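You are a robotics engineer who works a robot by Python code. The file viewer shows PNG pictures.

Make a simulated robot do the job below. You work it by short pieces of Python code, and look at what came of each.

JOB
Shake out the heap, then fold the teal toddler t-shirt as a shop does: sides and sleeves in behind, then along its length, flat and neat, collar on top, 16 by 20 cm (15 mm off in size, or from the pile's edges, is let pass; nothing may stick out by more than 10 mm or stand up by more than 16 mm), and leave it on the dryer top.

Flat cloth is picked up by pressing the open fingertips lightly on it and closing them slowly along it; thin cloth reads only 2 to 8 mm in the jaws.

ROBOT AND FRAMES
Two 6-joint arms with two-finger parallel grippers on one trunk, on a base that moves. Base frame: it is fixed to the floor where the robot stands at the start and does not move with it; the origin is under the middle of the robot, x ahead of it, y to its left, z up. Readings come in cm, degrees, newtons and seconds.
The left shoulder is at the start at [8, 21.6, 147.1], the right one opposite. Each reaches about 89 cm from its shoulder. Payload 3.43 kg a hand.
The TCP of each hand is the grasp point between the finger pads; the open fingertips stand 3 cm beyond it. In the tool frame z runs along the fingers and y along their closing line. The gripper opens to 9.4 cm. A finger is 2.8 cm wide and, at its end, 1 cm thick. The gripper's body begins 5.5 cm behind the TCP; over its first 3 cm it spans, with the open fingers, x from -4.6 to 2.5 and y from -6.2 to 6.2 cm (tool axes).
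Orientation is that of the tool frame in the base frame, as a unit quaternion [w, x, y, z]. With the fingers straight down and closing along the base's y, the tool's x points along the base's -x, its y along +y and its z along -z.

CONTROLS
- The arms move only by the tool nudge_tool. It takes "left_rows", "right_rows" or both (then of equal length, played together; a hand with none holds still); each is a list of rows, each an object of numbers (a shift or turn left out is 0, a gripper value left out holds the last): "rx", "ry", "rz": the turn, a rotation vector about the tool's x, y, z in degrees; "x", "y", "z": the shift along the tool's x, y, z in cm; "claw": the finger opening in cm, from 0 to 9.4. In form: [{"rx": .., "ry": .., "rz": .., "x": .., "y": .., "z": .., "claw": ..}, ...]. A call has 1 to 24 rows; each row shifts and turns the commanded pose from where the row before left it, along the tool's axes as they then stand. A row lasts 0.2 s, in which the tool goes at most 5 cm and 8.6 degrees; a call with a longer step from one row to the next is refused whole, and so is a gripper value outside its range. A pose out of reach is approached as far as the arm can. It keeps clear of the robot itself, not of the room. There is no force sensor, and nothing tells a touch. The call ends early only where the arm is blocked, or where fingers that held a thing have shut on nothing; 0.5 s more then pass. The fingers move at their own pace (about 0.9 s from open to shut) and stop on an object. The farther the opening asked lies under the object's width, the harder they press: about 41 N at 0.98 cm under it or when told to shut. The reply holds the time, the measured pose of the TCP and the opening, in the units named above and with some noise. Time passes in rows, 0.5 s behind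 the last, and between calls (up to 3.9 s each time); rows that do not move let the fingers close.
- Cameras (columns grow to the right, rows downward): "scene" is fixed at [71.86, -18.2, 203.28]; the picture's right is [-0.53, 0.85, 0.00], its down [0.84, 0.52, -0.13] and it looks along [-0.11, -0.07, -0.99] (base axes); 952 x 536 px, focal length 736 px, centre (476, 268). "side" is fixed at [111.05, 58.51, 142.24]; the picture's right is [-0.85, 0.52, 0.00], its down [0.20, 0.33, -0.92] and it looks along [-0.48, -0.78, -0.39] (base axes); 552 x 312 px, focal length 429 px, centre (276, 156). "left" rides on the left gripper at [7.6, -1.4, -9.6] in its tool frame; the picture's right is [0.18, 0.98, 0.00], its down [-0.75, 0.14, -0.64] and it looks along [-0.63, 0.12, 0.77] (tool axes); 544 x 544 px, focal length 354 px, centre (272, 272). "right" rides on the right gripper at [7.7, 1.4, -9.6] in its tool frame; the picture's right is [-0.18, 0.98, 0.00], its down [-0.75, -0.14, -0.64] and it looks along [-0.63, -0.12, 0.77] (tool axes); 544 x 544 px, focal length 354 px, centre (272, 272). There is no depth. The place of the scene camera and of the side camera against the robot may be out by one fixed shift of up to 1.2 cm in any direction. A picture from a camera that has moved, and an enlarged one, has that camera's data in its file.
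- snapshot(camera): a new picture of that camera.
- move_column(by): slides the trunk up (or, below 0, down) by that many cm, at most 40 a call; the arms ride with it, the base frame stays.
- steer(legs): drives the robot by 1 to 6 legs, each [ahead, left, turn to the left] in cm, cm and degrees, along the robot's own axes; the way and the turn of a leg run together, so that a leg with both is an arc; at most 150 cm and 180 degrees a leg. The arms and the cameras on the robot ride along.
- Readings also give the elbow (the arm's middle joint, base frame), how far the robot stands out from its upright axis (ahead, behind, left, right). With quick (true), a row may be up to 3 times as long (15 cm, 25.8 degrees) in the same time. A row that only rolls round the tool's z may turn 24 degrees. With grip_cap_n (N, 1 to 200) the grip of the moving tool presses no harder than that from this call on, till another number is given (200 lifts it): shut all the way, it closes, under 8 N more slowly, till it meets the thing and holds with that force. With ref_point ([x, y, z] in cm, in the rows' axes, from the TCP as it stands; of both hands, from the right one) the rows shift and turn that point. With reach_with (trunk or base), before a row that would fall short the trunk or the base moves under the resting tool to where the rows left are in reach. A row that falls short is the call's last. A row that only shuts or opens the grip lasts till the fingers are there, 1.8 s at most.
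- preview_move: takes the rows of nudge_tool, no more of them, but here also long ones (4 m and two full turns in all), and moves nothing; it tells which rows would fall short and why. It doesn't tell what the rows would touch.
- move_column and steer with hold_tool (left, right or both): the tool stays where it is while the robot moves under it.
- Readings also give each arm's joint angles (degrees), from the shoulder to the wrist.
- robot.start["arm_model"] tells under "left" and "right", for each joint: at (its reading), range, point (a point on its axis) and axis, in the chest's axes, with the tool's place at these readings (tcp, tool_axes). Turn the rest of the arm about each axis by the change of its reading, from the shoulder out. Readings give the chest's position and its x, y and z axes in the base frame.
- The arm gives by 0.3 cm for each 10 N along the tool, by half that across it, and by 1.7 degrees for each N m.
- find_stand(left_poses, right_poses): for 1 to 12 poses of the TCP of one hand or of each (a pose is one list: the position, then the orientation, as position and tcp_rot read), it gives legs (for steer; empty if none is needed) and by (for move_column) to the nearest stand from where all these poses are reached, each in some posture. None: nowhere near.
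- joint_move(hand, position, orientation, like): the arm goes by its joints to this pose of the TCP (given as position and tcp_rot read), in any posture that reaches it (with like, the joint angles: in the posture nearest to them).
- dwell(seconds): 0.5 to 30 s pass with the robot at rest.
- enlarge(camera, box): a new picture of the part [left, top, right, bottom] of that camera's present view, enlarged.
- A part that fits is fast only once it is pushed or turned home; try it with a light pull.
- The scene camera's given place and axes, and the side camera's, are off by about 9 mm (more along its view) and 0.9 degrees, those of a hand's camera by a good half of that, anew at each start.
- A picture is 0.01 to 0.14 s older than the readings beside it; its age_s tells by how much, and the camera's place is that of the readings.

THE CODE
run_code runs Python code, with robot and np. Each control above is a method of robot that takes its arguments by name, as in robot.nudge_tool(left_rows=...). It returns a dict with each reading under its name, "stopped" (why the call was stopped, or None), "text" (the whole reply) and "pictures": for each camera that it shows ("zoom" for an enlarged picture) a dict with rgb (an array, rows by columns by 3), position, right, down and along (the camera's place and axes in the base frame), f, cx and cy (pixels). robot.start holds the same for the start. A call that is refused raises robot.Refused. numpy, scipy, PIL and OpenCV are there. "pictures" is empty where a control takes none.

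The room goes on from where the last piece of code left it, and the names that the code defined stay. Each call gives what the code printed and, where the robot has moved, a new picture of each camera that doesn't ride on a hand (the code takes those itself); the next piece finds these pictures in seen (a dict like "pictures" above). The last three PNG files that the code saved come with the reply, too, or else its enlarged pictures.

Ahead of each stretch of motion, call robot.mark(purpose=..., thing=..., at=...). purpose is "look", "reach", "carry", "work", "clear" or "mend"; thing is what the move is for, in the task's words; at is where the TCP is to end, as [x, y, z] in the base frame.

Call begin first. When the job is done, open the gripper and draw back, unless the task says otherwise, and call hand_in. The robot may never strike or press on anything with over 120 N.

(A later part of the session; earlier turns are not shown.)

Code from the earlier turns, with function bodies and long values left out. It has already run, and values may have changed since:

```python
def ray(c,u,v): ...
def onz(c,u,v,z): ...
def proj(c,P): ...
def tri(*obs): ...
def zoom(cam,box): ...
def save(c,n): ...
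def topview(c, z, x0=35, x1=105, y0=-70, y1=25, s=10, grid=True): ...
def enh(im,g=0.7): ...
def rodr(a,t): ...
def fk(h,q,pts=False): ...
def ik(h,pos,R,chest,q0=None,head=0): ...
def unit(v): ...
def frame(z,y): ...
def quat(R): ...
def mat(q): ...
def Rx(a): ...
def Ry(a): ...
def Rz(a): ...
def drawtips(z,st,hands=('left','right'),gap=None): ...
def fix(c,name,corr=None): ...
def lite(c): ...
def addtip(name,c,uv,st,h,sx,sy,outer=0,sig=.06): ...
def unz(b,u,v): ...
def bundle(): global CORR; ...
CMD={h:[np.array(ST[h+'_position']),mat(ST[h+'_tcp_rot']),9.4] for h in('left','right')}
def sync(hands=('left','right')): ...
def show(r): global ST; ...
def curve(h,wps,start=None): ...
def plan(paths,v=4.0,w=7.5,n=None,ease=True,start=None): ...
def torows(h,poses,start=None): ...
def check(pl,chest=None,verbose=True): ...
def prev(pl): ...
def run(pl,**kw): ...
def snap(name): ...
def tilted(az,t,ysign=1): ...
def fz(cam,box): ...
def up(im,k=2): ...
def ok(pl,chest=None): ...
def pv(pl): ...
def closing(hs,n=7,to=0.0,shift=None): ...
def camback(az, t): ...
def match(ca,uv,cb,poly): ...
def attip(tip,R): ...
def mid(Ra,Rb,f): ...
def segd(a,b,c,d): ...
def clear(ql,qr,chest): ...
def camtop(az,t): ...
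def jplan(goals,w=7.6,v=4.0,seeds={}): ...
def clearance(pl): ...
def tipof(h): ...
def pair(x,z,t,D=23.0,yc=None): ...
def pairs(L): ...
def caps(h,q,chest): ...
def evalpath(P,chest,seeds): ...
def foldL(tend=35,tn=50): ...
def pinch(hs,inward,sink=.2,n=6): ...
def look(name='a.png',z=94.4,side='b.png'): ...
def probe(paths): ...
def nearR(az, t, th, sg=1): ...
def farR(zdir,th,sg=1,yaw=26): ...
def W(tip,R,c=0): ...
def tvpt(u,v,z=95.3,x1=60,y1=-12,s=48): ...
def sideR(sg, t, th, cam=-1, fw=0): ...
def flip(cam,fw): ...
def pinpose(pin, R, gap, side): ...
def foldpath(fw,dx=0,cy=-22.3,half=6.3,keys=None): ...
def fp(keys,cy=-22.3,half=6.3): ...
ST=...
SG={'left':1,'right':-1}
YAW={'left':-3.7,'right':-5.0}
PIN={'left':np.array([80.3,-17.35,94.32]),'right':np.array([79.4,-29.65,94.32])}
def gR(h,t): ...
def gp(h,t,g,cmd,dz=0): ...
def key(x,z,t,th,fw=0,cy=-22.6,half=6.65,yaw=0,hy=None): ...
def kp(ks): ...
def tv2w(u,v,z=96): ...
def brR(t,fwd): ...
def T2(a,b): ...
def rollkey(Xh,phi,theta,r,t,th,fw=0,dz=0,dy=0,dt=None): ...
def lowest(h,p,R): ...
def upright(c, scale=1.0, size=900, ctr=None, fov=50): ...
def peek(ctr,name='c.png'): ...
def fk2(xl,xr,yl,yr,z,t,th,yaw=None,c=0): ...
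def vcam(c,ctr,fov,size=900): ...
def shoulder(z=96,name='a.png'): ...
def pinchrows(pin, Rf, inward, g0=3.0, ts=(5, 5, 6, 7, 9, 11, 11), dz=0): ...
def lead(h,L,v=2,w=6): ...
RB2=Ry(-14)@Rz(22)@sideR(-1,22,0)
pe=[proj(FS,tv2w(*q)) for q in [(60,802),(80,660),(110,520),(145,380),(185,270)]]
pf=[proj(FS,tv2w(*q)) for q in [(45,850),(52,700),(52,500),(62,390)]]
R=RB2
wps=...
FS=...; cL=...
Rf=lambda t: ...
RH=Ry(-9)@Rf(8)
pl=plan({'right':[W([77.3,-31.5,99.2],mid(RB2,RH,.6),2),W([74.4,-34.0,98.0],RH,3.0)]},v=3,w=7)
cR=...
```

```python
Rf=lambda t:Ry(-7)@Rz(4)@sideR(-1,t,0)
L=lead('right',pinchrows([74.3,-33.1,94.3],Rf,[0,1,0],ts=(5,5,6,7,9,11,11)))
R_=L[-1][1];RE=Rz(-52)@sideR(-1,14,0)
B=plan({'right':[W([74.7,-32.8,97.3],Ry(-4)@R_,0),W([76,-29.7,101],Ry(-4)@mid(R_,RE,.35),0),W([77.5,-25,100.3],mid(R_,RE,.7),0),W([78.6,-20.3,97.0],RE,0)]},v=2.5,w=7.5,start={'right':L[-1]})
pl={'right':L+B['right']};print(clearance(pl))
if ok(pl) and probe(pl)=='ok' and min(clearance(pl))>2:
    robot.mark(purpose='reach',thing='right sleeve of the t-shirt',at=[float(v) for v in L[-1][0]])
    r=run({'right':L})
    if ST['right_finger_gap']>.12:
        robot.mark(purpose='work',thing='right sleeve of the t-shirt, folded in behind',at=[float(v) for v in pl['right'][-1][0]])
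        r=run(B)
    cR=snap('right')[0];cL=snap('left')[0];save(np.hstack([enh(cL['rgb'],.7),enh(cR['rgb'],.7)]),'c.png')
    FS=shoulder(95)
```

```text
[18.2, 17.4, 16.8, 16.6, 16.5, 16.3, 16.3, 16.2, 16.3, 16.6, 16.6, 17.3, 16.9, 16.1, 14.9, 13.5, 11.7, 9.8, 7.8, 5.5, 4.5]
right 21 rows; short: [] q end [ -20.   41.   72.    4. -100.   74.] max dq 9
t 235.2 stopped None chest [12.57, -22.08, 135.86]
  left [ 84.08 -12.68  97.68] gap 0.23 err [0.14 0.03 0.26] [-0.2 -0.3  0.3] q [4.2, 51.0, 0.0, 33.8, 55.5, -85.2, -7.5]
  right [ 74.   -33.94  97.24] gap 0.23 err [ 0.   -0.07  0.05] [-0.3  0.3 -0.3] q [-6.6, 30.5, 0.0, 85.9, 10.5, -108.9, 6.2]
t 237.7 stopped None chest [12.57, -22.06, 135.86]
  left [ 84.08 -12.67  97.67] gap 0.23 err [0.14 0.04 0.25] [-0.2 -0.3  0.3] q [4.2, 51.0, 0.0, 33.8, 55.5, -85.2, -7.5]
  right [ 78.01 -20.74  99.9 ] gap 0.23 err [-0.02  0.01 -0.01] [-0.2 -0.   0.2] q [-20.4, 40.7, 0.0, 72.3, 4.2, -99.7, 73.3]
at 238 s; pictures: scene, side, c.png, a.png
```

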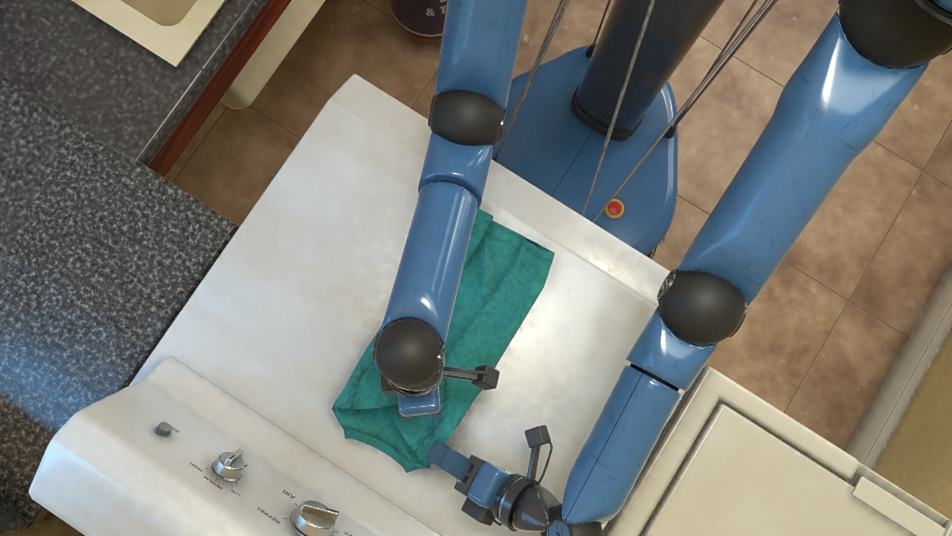

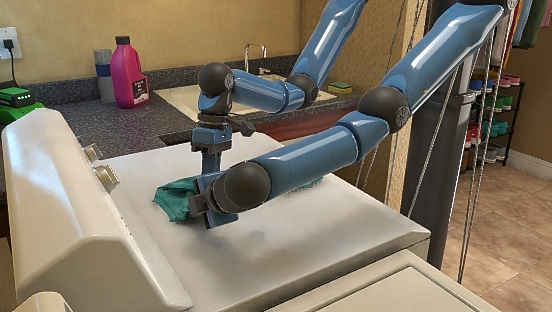

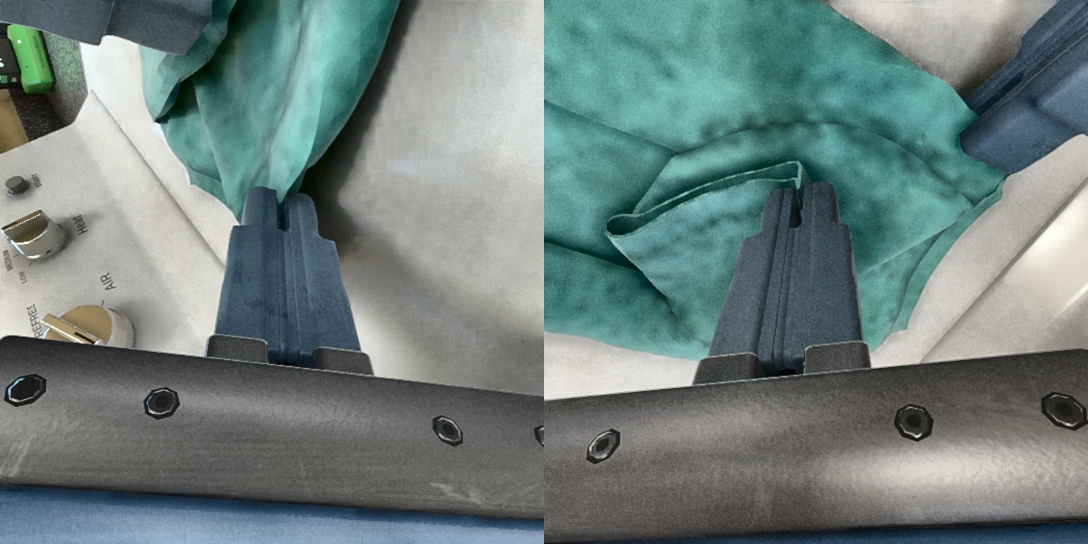

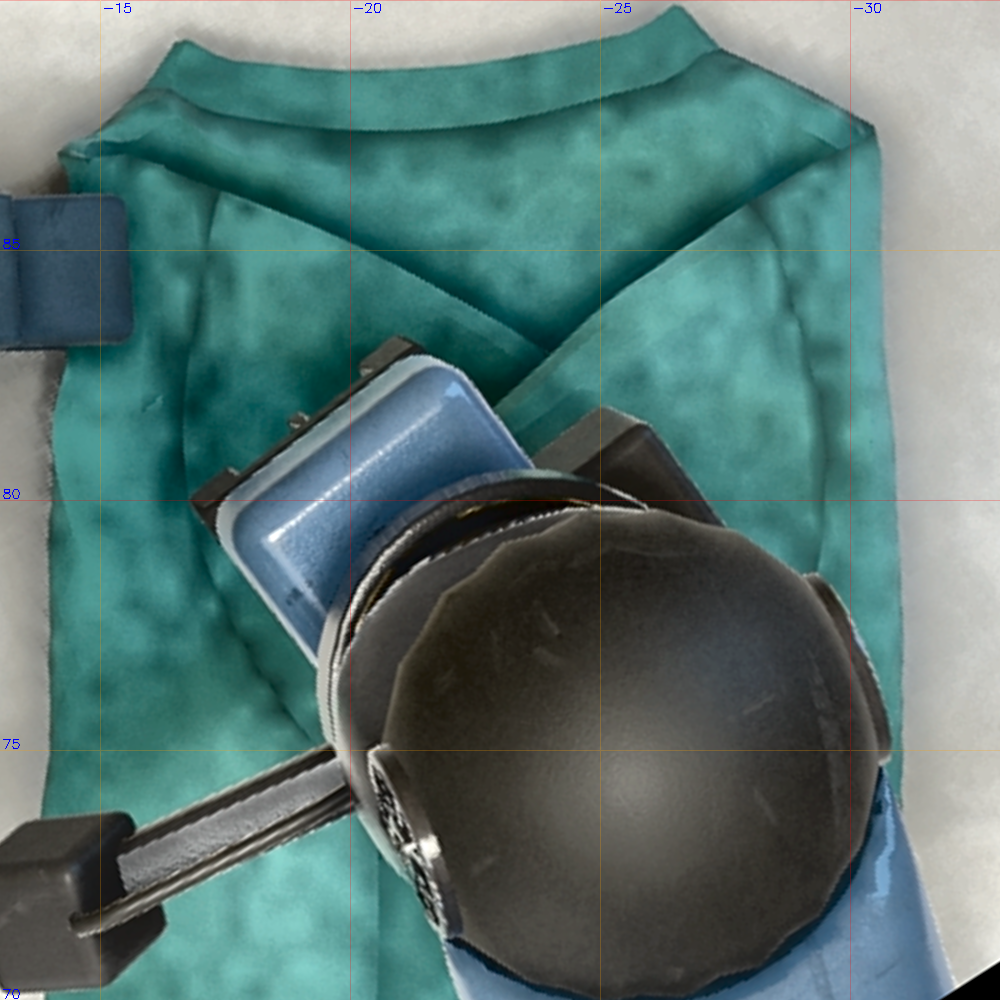

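```python
RE2=Rz(-48)@sideR(-1,20,0)
pl=plan({'right':[W([78.9,-18.1,96.3],RE2,0)]},v=.9,w=4);print(clearance(pl))
if ok(pl) and probe(pl)=='ok' and min(clearance(pl))>2:
    robot.mark(purpose='work',thing='right sleeve of the t-shirt, folded in behind',at=[float(v) for v in pl['right'][-1][0]])
    r=run(pl)
    cR=snap('right')[0];cL=snap('left')[0];save(np.hstack([enh(cL['rgb'],.7),enh(cR['rgb'],.7)]),'c.png')
    FS=shoulder(95)
```

```text
[4.2, 3.7, 3.1, 2.9]
right 4 rows; short: [] q end [-21.  38.  74.   7. -94.  71.] max dq 2
t 238.9 stopped None chest [12.56, -22.07, 135.86]
  left [ 84.08 -12.67  97.68] gap 0.23 err [0.14 0.04 0.26] [-0.2 -0.3  0.3] q [4.2, 51.0, 0.0, 33.8, 55.5, -85.2, -7.5]
  right [ 78.16 -18.81  99.14] gap 0.23 err [ 0.02 -0.02  0.02] [-0.2  0.1 -0.3] q [-21.1, 38.3, 0.0, 74.1, 6.8, -93.7, 70.9]
at 240 s; pictures: scene, side, c.png, a.png
```

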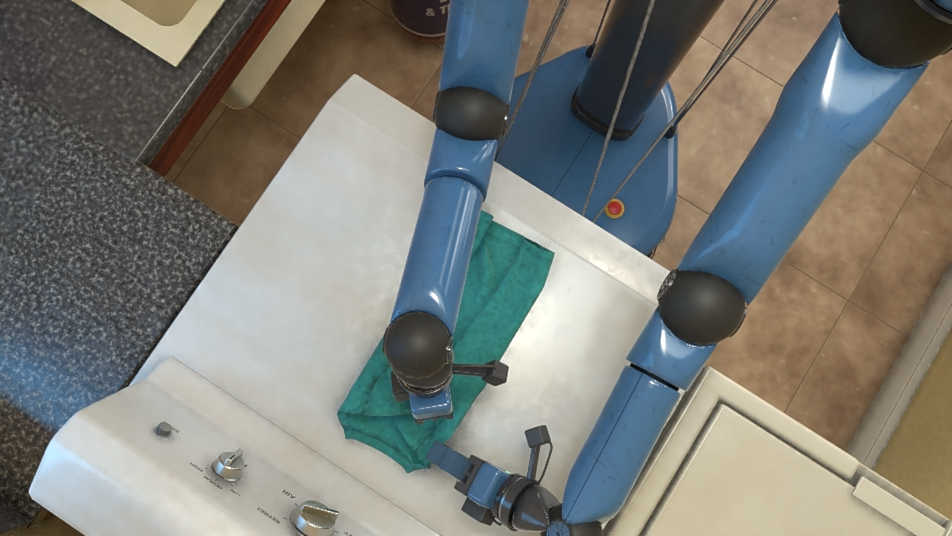

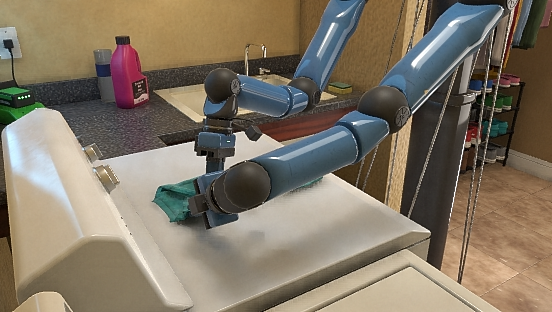

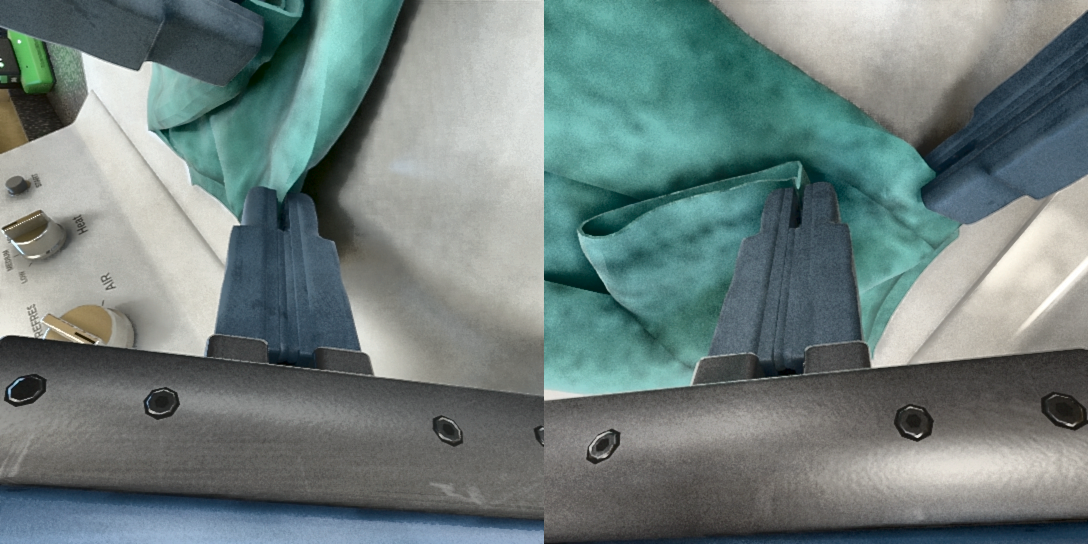

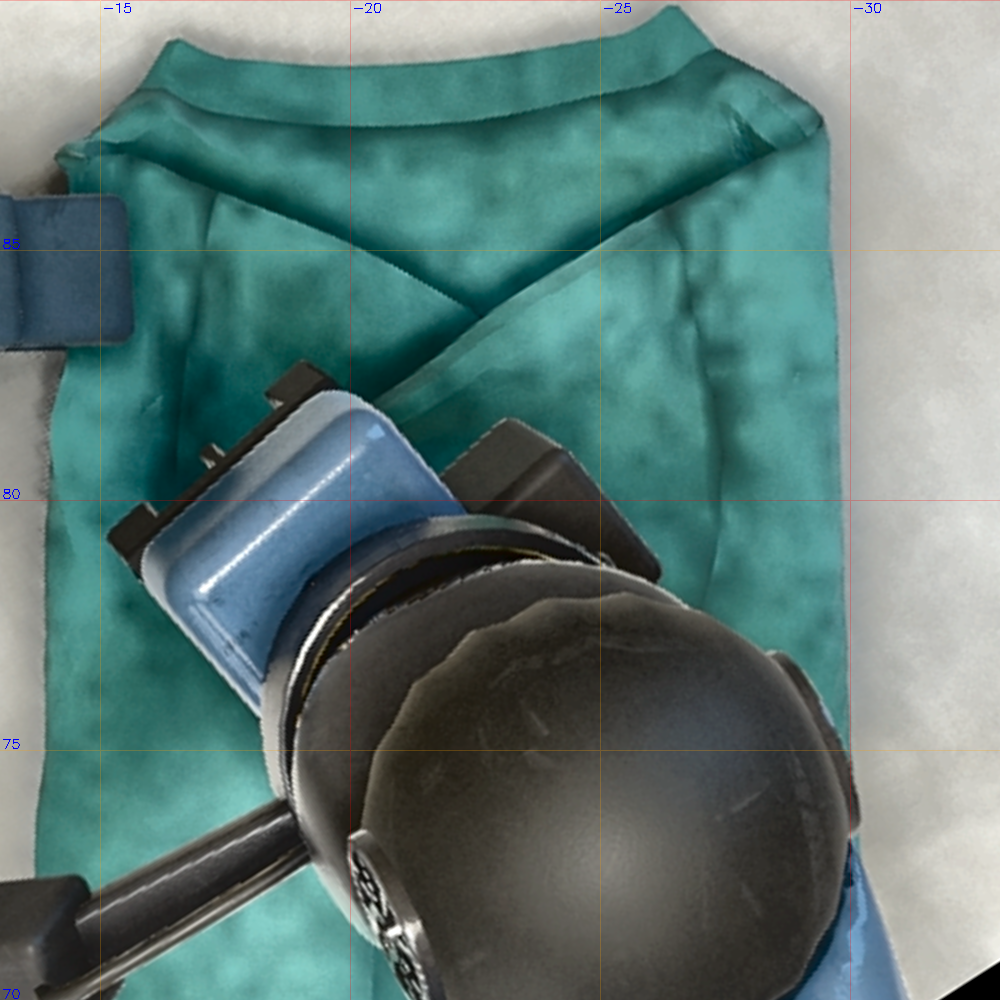

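```python
tr=tipof('right')
YAW['right']=1.5;PIN['right']=np.array([84.6,-28.0,94.42])
hov=gp('right',9,2.9,2.9,3.8)
A=[W(tr+[0,0,-.2],RE2,1.0),W(tr+[0,0,-.3],RE2,2.0),W(tr+[0,0,-.3],RE2,2.0)]
B=plan({'right':[W(tr+[-.3,-.4,2.4],RE2,2.2),W([81.5,-24,99.3],mid(RE2,hov[1],.55),2.7),hov]},v=3,w=8,start={'right':A[-1]})
pl={'right':A+B['right']};print(clearance(pl))
if ok(pl) and probe(pl)=='ok' and min(clearance(pl))>2:
    robot.mark(purpose='reach',thing='right shoulder of the t-shirt',at=[float(v) for v in pl['right'][-1][0]])
    r=run(pl)
    cR=snap('right')[0];cL=snap('left')[0];save(np.hstack([enh(cL['rgb'],.7),enh(cR['rgb'],.7)]),'c.png')
    f1,f2=look(z=95,side=None);FS=shoulder(95.5,'b.png')
```

```text
[2.9, 2.9, 2.9, 3.5, 4.2, 4.7, 5.5, 6.5, 7.7, 9.1, 10.7, 11.4]
right 12 rows; short: [] q end [ -9.  59.  38.   9. -96.   9.] max dq 9
t 246.2 stopped None chest [12.56, -22.07, 135.86]
  left [ 84.07 -12.67  97.68] gap 0.23 err [0.13 0.04 0.26] [-0.2 -0.3  0.3] q [4.2, 51.0, 0.0, 33.8, 55.5, -85.2, -7.5]
  right [ 84.67 -29.97 100.98] gap 2.81 err [ 0.02 -0.07  0.02] [-0.2  0.3  0.1] q [-9.3, 59.8, 0.0, 37.7, 8.8, -96.4, 8.8]
at 246 s; pictures: scene, side, c.png, a.png, b.png
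```

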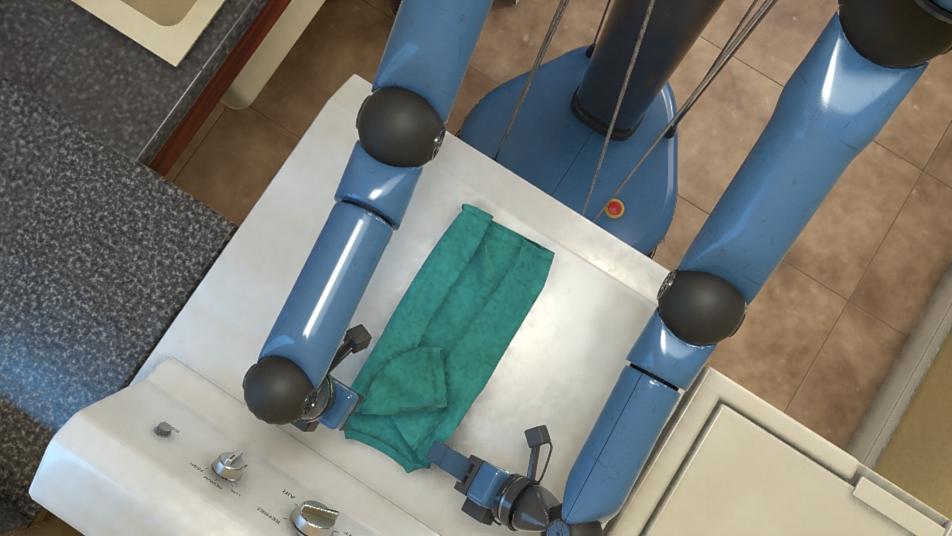

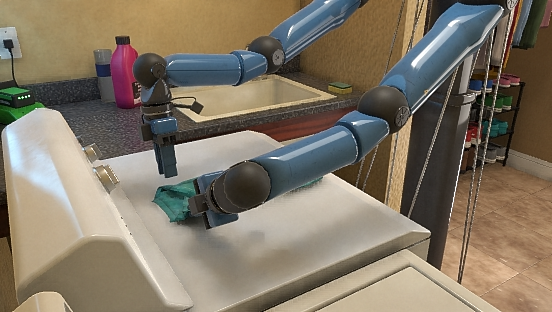

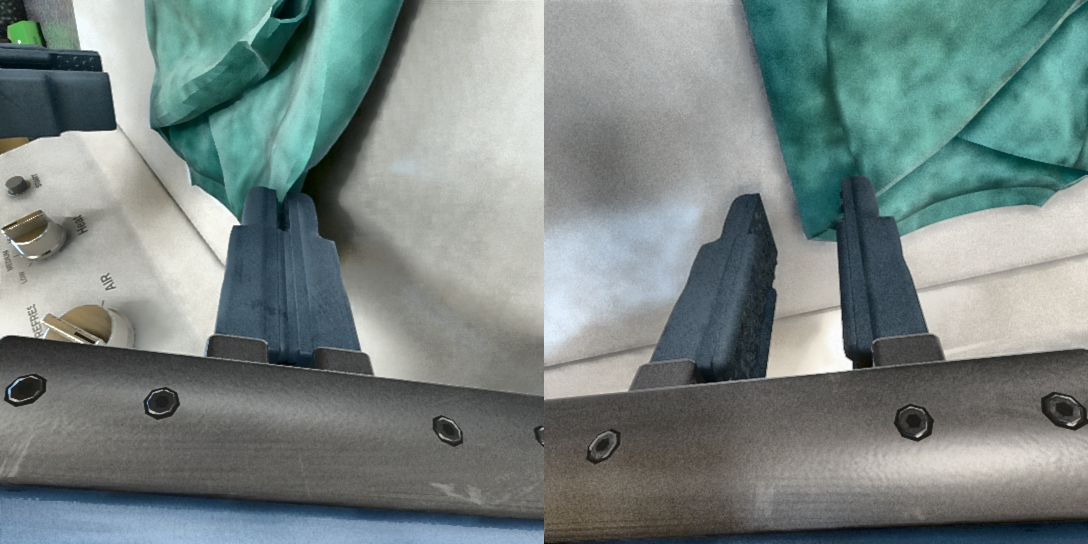

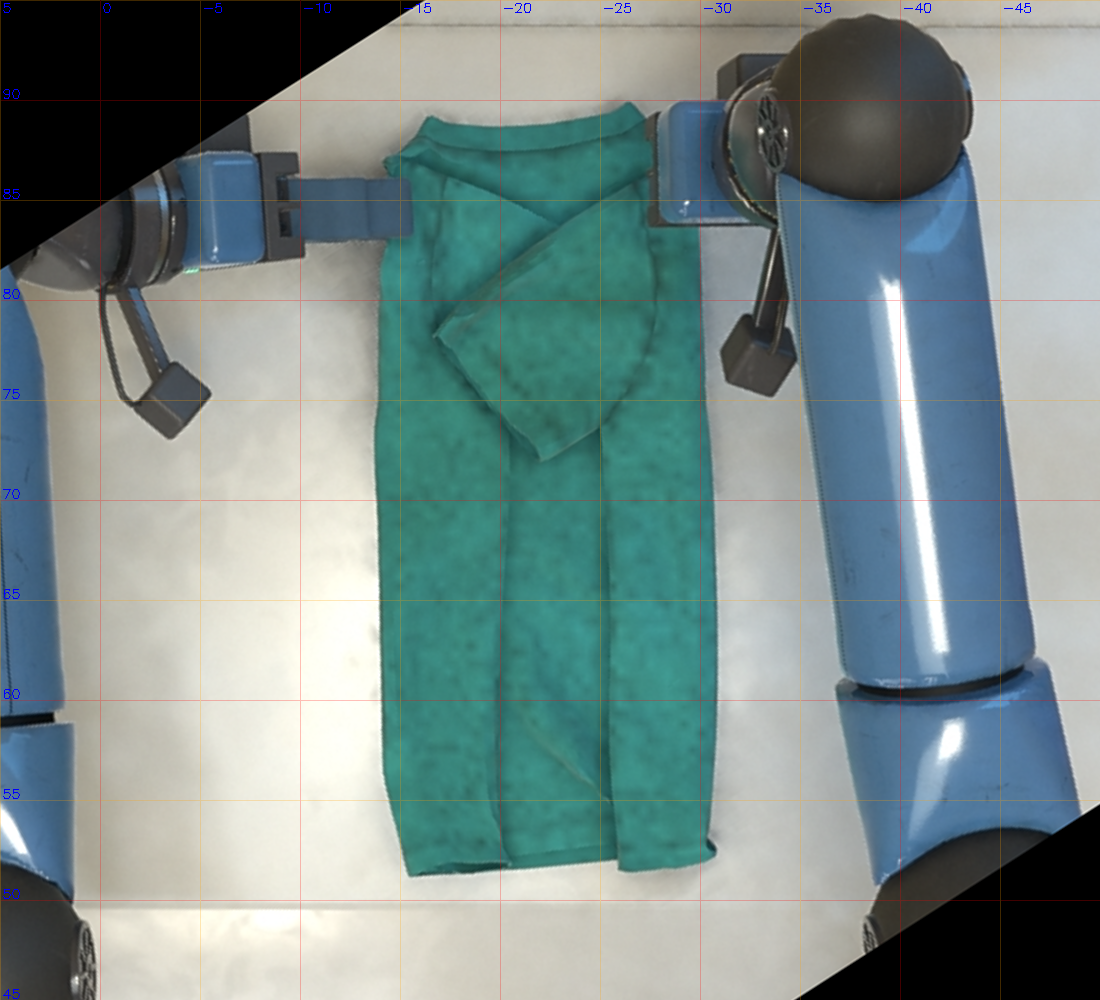

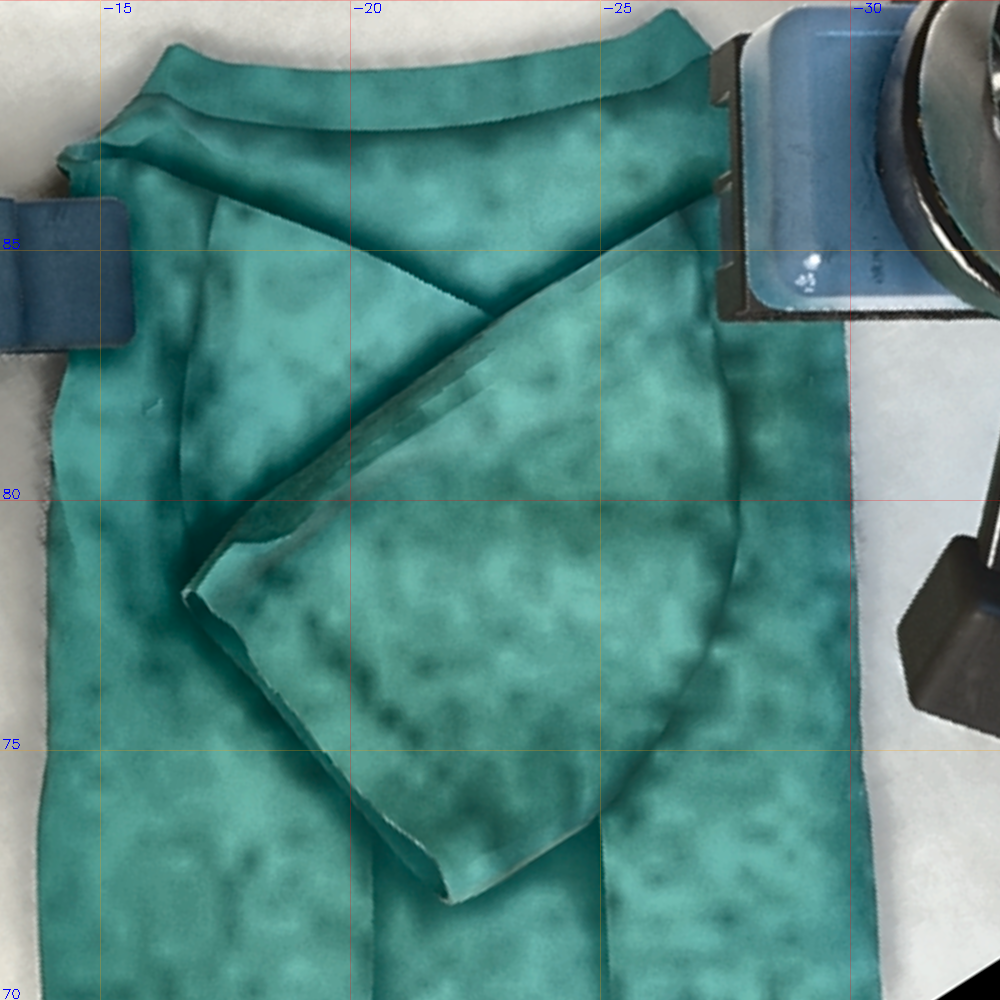

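```python
save(up(enh(cL['rgb'],.7))[:520],'b.png')
def tvw(u,v,z=95.5): return np.array([90-v/50,-13-u/50,z])
pt=[proj(FS,tvw(*q)) for q in [(190,592),(232,543),(285,540),(315,505),(400,440),(490,370)]]
for q in [(545,30),(525,65),(495,80),(470,85),(440,125),(400,160)]: print('lip',q,match(cL,(q[0]/2,q[1]/2),FS,pt))
pb=[proj(FS,tvw(*q)) for q in [(185,595),(250,505),(330,440),(420,370),(495,315)]]
for q in [(590,50),(545,115),(480,190),(420,225)]: print('base',q,match(cL,(q[0]/2,q[1]/2),FS,pb))
```

```text
lip (545, 30) (array([ 78.03, -16.82,  96.38]), 0.08)
lip (525, 65) (array([ 78.47, -17.12,  96.44]), 0.0)
lip (495, 80) (array([ 78.74, -17.38,  96.78]), 0.0)
lip (470, 85) (array([ 78.85, -17.5 ,  97.14]), 0.0)
lip (440, 125) (array([ 80.05, -19.57,  96.46]), 0.01)
lip (400, 160) (array([ 81.2 , -21.09,  96.5 ]), 0.0)
base (590, 50) (array([ 78.15, -16.75,  95.55]), 0.01)
base (545, 115) (array([ 79.27, -17.55,  95.61]), 0.0)
base (480, 190) (array([ 81.36, -19.79,  95.32]), 0.0)
base (420, 225) (array([ 82.9 , -21.81,  95.59]), 0.0)
at 246 s; pictures: b.png
```

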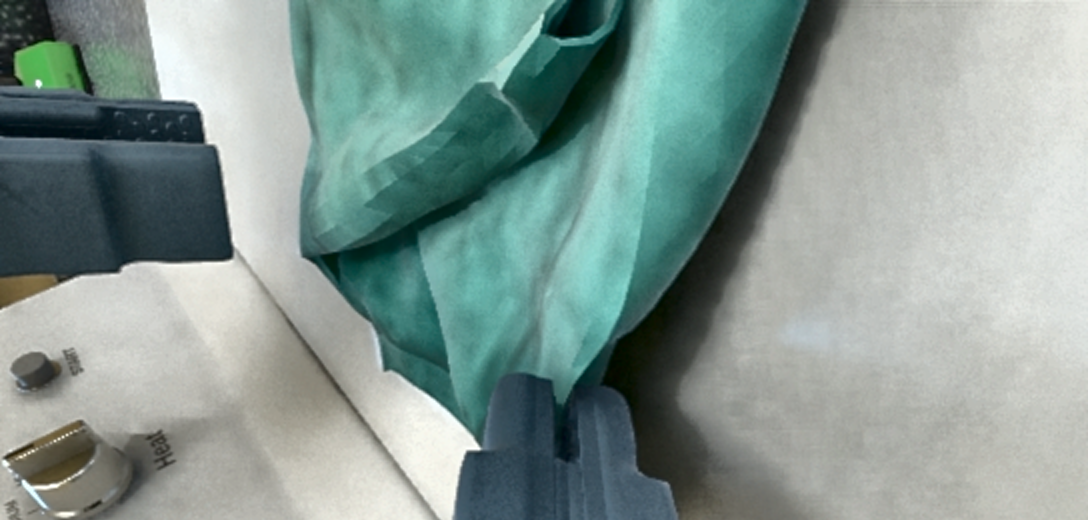

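```python
RS=Rz(-50)@sideR(-1,1,0);c0=np.array([77.6,-20.0,95.25])
A=plan({'right':[W([80,-23,99],mid(CMD['right'][1],RS,.7),1),W(c0+[0,0,2.2],RS,.5),W(c0,RS,.5)]},v=2.8,w=8)['right']
for g in (1.6,2.8,4.0,5.2,6.4,7.4,7.4): A.append(W(c0,RS,g))
B=plan({'right':[W(c0+[0,0,2.4],RS,7.4),W([81.5,-24.5,99],mid(RS,hov[1],.55),4.5),hov]},v=3,w=8,start={'right':A[-1]})
pl={'right':A+B['right']};print(clearance(pl))
if ok(pl) and probe({'right':A})=='ok' and min(clearance(pl))>2:
    robot.mark(purpose='work',thing='right sleeve of the t-shirt, smoothed flat',at=[float(v) for v in A[-1][0]])
    r=run({'right':A})
    robot.mark(purpose='reach',thing='right shoulder of the t-shirt',at=[float(v) for v in hov[0]])
    r=run(B)
    cR=snap('right')[0];cL=snap('left')[0];save(np.hstack([enh(cL['rgb'],.7),enh(cR['rgb'],.7)]),'c.png')
    FS=shoulder(95.5,'a.png');save(topview(cR,94.7,x0=77,x1=92,y0=-34,y1=-19,s=50),'b.png')
```

```text
[10.8, 9.7, 8.6, 7.5, 6.6, 5.8, 4.4, 3.8, 3.6, 3.6, 3.6, 3.6, 3.6, 3.6, 3.6, 3.6, 3.9, 4.2, 5.0, 5.9, 6.9, 7.9, 9.2, 10.7, 11.4]
right 25 rows; short: [] q end [ -9.  59.  38.   9. -96.   9.] max dq 9
t 250.6 stopped None chest [12.57, -22.06, 135.86]
  left [ 84.08 -12.67  97.68] gap 0.23 err [0.14 0.04 0.26] [-0.2 -0.3  0.3] q [4.2, 51.0, 0.0, 33.8, 55.5, -85.2, -7.5]
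  right [ 77.55 -20.02  98.3 ] gap 7.37 err [-0.01  0.01  0.05] [-0.3  0.2 -0.2] q [-22.5, 48.8, 0.0, 55.1, 0.1, -103.2, 72.7]
t 253.0 stopped None chest [12.58, -22.07, 135.86]
  left [ 84.08 -12.67  97.67] gap 0.23 err [0.14 0.04 0.25] [-0.2 -0.3  0.3] q [4.2, 51.0, 0.0, 33.8, 55.5, -85.2, -7.5]
  right [ 84.67 -29.98 101.02] gap 3.08 err [ 0.02 -0.08  0.06] [-0.1 -0.2  0.1] q [-9.3, 59.2, 0.0, 39.0, 8.9, -96.7, 8.8]
at 253 s; pictures: scene, side, c.png, a.png, b.png
```

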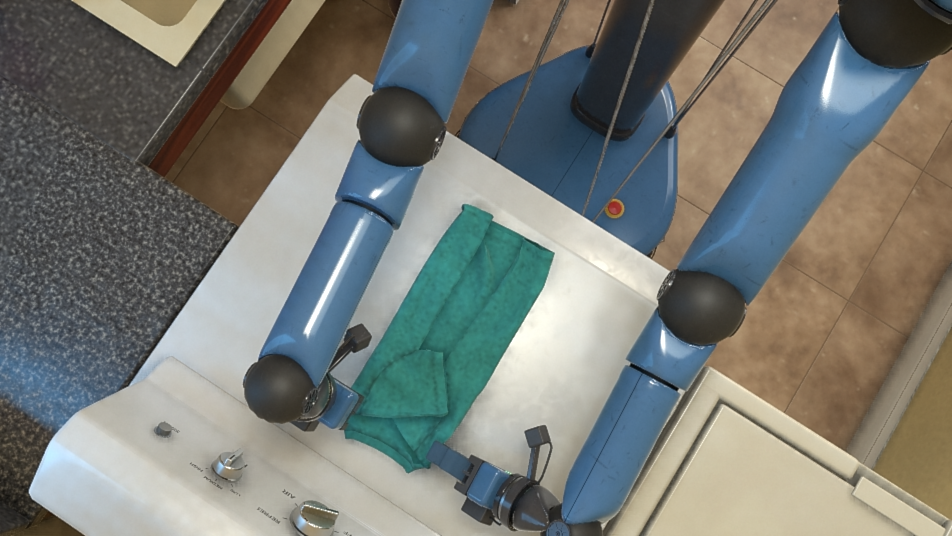

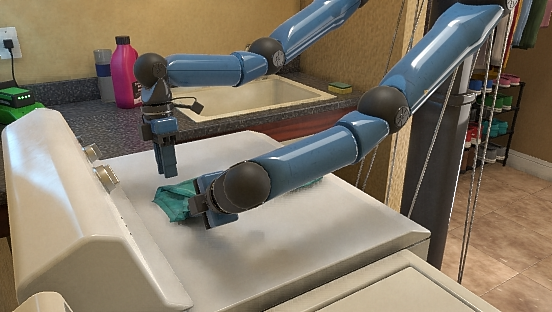

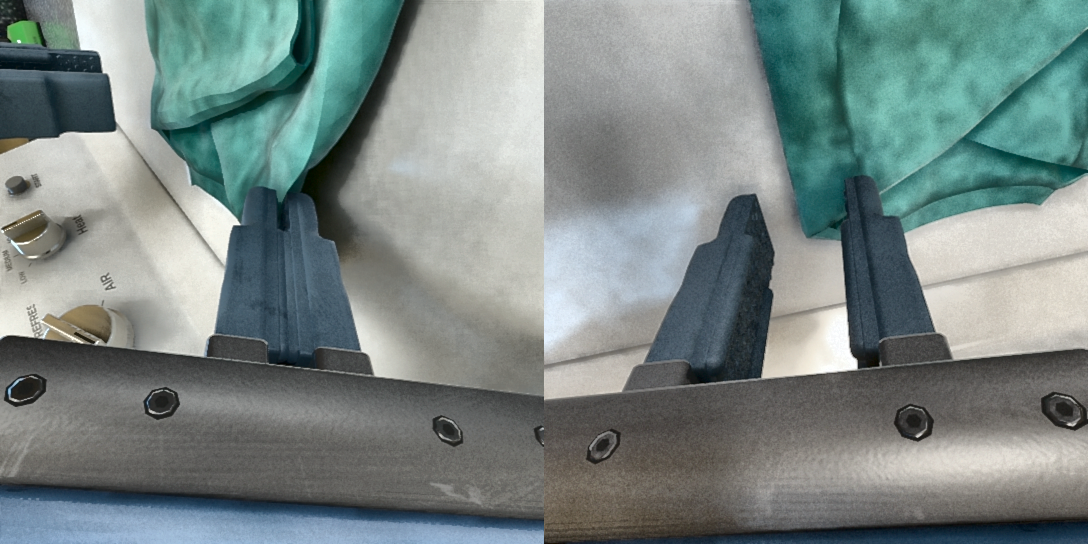

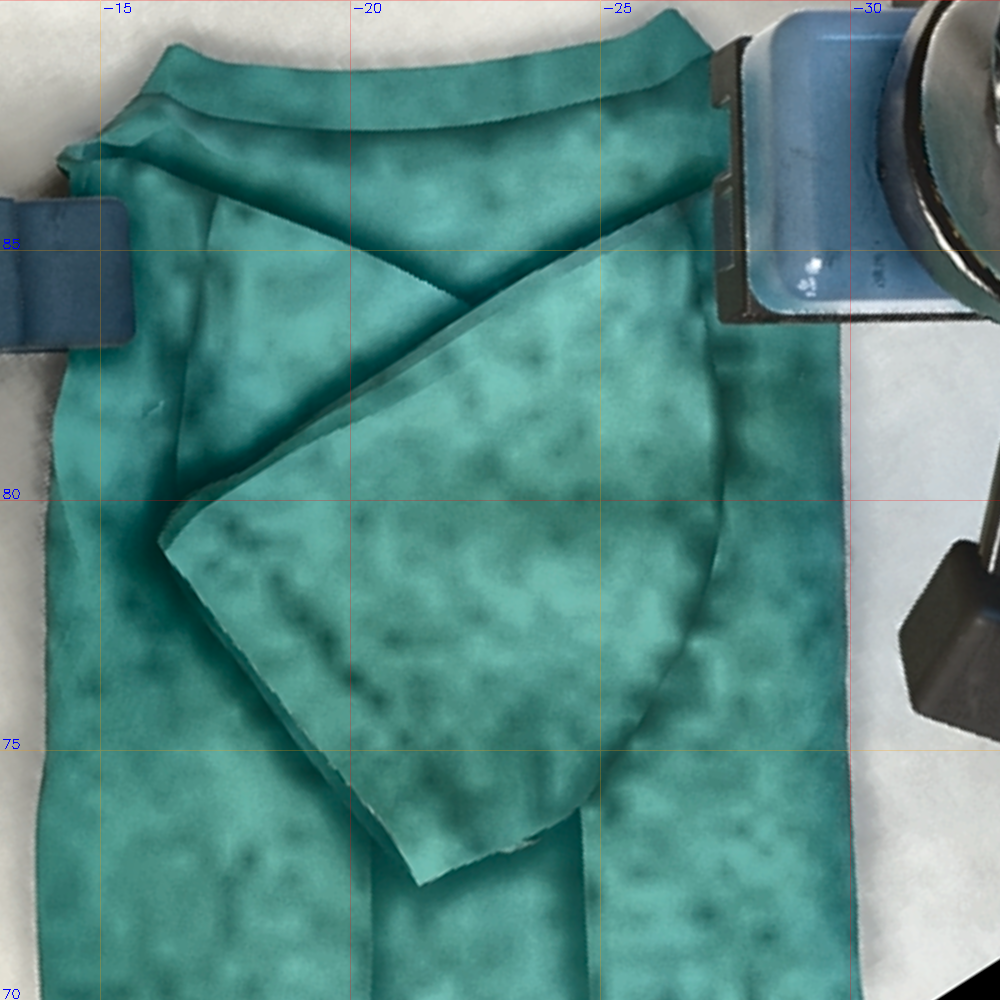

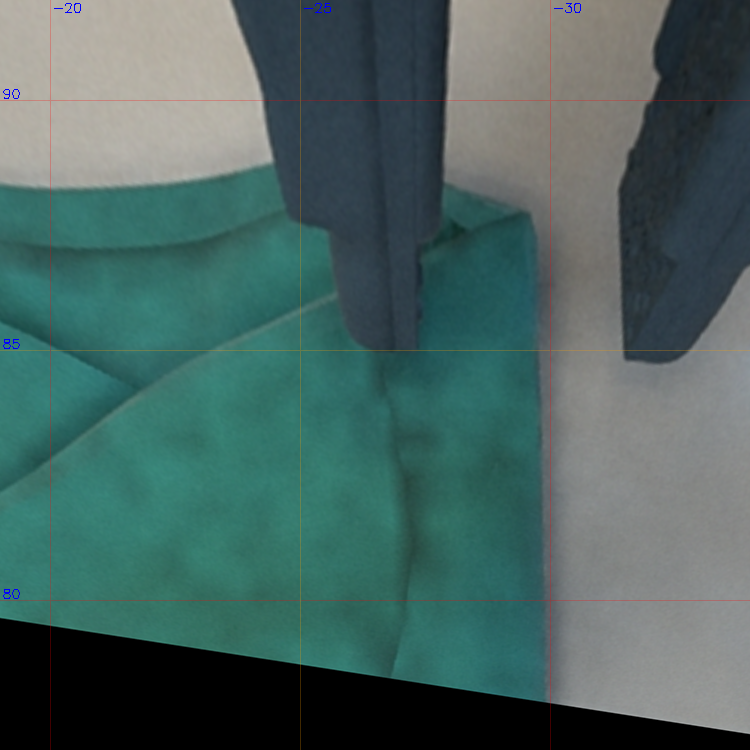

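```python
PIN['right']=np.array([84.6,-28.15,94.38]);h='right'
L=[gp(h,8,2.7,2.7,1.9),gp(h,8,2.7,2.7,.5),gp(h,8,2.7,2.7,0)]
for t,g,cmd,dz in[(9,2.6,2.2,0),(11,2.15,1.7,0),(13.5,1.65,1.2,0),(17,1.15,.6,-.03),(20,.7,0,-.06),(20,.55,0,-.06),(20,.5,0,-.06)]: L.append(gp(h,t,g,cmd,dz))
pl={h:L}
if ok(pl) and probe(pl)=='ok':
    robot.mark(purpose='reach',thing='right shoulder of the t-shirt',at=[float(v) for v in pl[h][-1][0]])
    r=run(pl)
    cR=snap('right')[0];save(up(enh(cR['rgb'],.7))[:700],'c.png')
    f1,f2=look(z=95,side=None)
    print(tipof('left'),tipof('right'))
```

```text
right 10 rows; short: [] q end [ -6.  59.  30.  20. -88.   4.] max dq 5
t 255.3 stopped None chest [12.54, -22.06, 135.86]
  left [ 84.06 -12.67  97.69] gap 0.23 err [0.12 0.04 0.27] [-0.2 -0.3  0.3] q [4.2, 51.0, 0.0, 33.8, 55.5, -85.2, -7.5]
  right [ 84.63 -29.47  97.13] gap 0.35 err [-0.   -0.06  0.08] [ 0.1 -0.1  0.1] q [-6.3, 58.9, 0.0, 30.8, 20.0, -88.0, 4.3]
[ 84.2  -15.15  95.7 ] [ 84.60614957 -28.38484265  94.23449496]
at 255 s; pictures: scene, side, c.png, a.png
```

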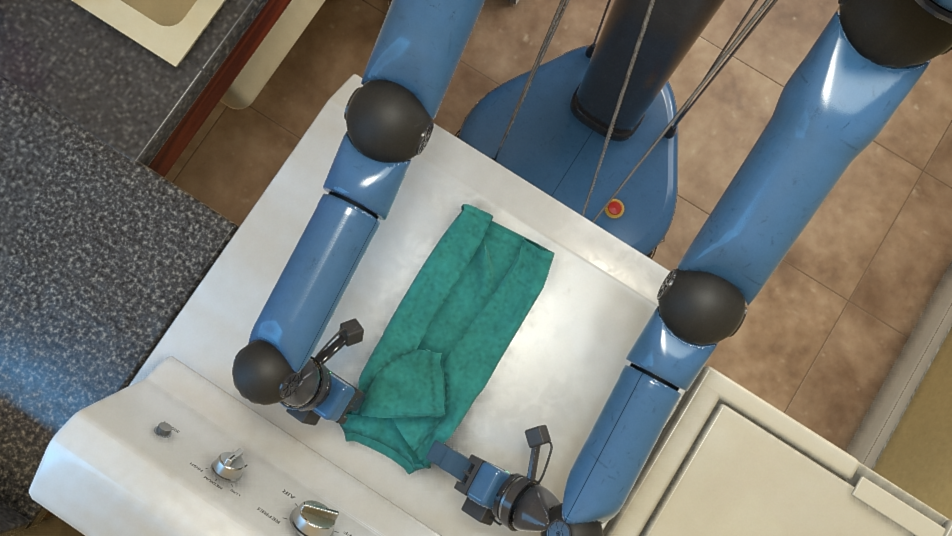

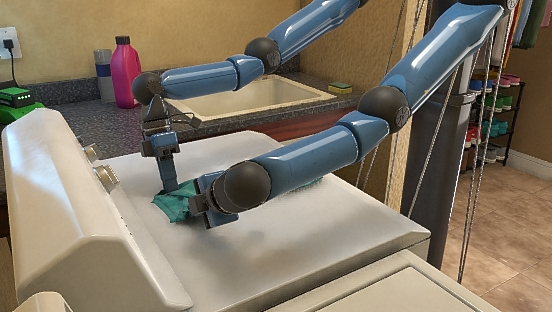

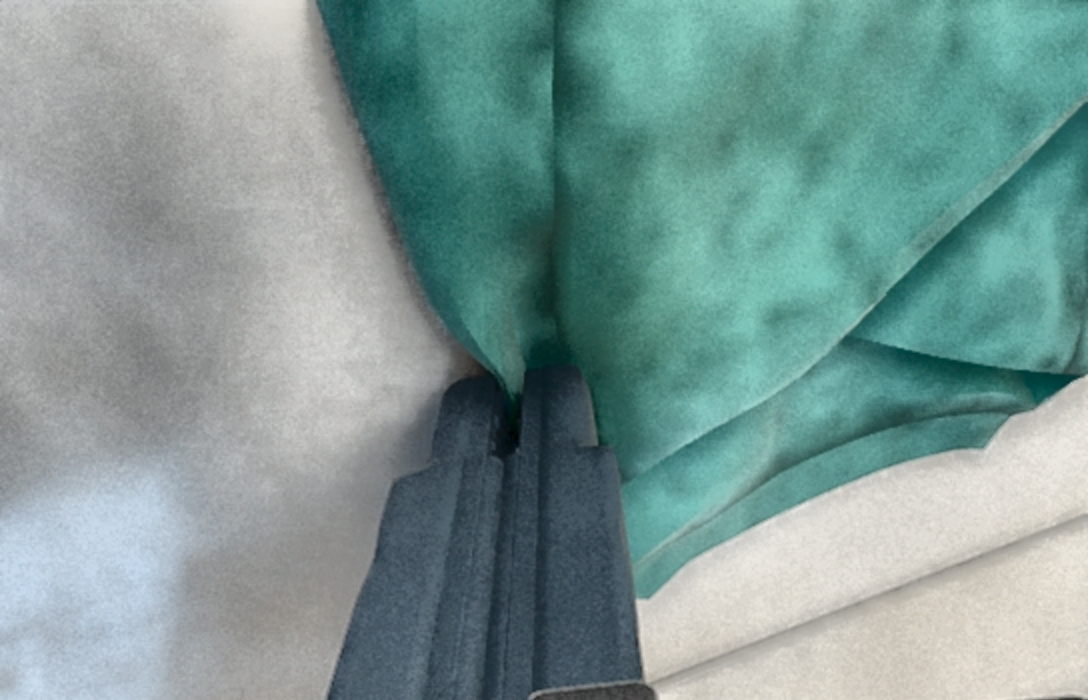

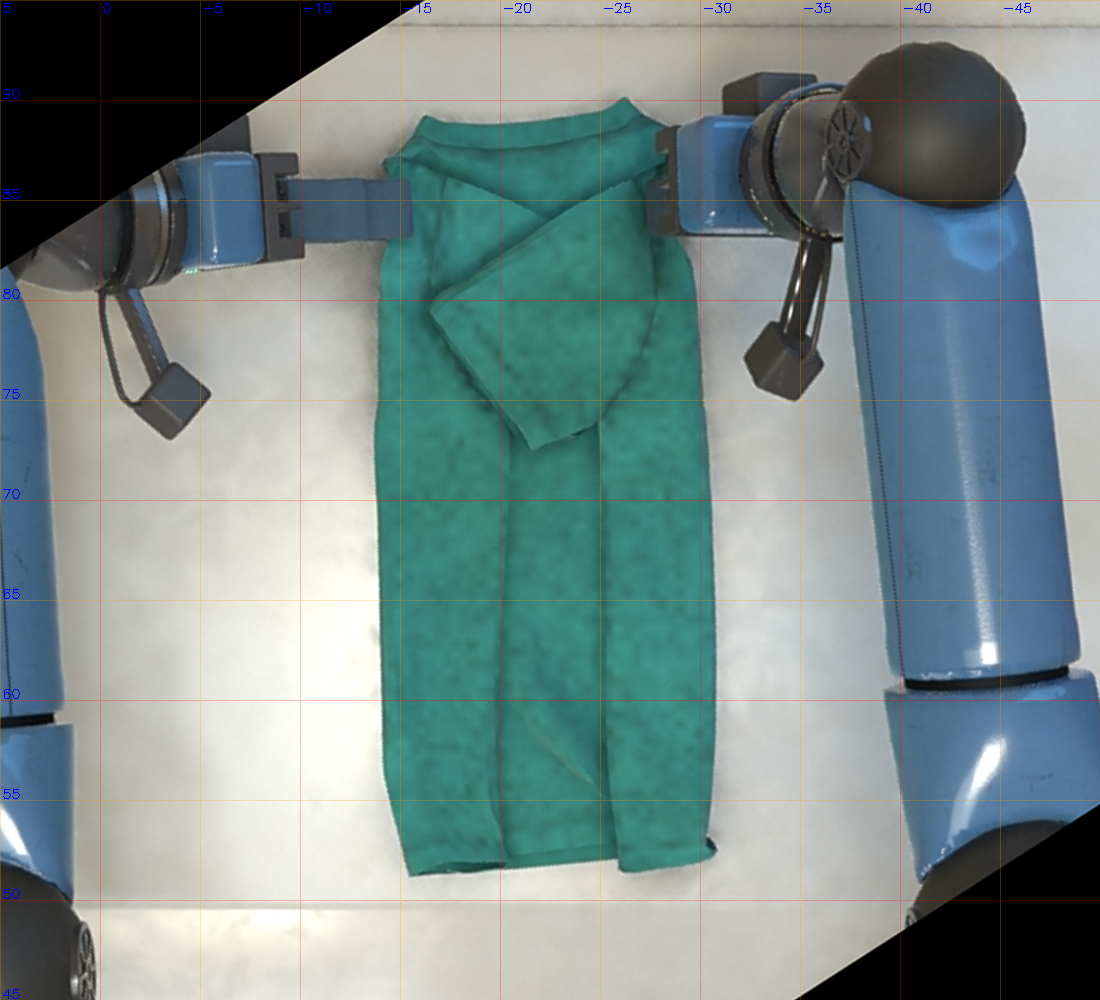

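```python
MAT={'left':np.array([84.5,-14.55]),'right':np.array([84.7,-29.35])}
def rollkey(Xh,phi,theta,r,t,th,fw=0,dz=0,dy=0,dt=None,yaw0=1):
    o={};f=np.radians(phi);T=np.radians(theta)
    hv=np.array([np.sin(f),np.cos(f)]);m=np.array([np.cos(f),-np.sin(f)]);A=np.array([Xh,-22.0])
    for h,sg in SG.items():
        a=(MAT[h]-A)@hv;d=(MAT[h]-A)@m;s=d-r*T/2
        xy=A+a*hv+m*(-r*T/2+r*np.sin(T)+s*np.cos(T));z=94.4+r*(1-np.cos(T))+s*np.sin(T)+dz
        yaw=-phi*(1-np.cos(T))+yaw0*np.cos(T)
        o[h]=W([xy[0],xy[1]+dy,z],Rz(yaw)@sideR(sg,t if dt is None else dt[h],th,-1,fw),0)
    return o
k0={'left':W([84.15,-14.8,96.0],Rz(0)@sideR(1,54,7,-1,8),0),'right':W([84.5,-29.0,95.4],Rz(1.5)@sideR(-1,29,5,-1,4),0)}
K1=[k0,rollkey(80.1,1,48,3,55,42,10,dt={'left':57,'right':53}),rollkey(78.2,2,90,2.3,69,88,10,dt={'left':69,'right':70}),rollkey(77.4,4.5,135,2,69,132,4),rollkey(76.9,5.5,152,1.85,67,148,2)]
for k in K1: print({h:((k[h][0]+3*k[h][1][:,2]).round(1).tolist()) for h in k})
pl=plan(kp(K1),v=2.5,w=7.8)
print({h:(min(lowest(h,p,R)[0] for p,R,c in pl[h]),min(lowest(h,p,R)[1] for p,R,c in pl[h])) for h in pl})
if ok(pl) and probe(pl)=='ok' and min(lowest(h,p,R)[1] for h in pl for p,R,c in pl[h])>95.3:
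    robot.mark(purpose='work',thing='collar end of the t-shirt, to fold it along its length',at=[float(v) for v in pl['left'][-1][0]])
    r=run(pl)
    f1,f2=look();peek([71,-22,97])
```

```text
{'left': [84.2, -14.8, 96.0], 'right': [84.5, -29.0, 95.4]}
{'left': [83.2, -14.5, 97.6], 'right': [83.3, -29.3, 98.0]}
{'left': [79.0, -14.4, 100.9], 'right': [78.4, -29.1, 101.6]}
{'left': [74.2, -13.7, 100.7], 'right': [72.1, -28.4, 101.7]}
{'left': [72.2, -13.4, 99.9], 'right': [69.4, -27.9, 100.7]}
{'left': (np.float64(95.5), np.float64(95.6)), 'right': (np.float64(97.9), np.float64(96.3))}
left 23 rows; short: [] q end [   9.   35.   63.   68. -110. -150.] max dq 8
right 23 rows; short: [] q end [   7.   16.   95.   66.  -93. -129.] max dq 8
t 260.4 stopped None chest [12.53, -22.07, 135.86]
  left [ 72.72 -10.64 101.29] gap 0.23 err [0.04 0.   0.17] [-0.2 -0.  -0.1] q [8.7, 35.3, 0.0, 62.8, 68.6, -109.8, -150.1]
  right [ 68.75 -30.53 101.93] gap 0.31 err [-0.02  0.04  0.05] [-0.2  0.1  0.1] q [6.8, 15.6, 0.0, 95.7, 66.2, -92.8, -128.6]
at 261 s; pictures: scene, side, a.png, b.png, c.png
```

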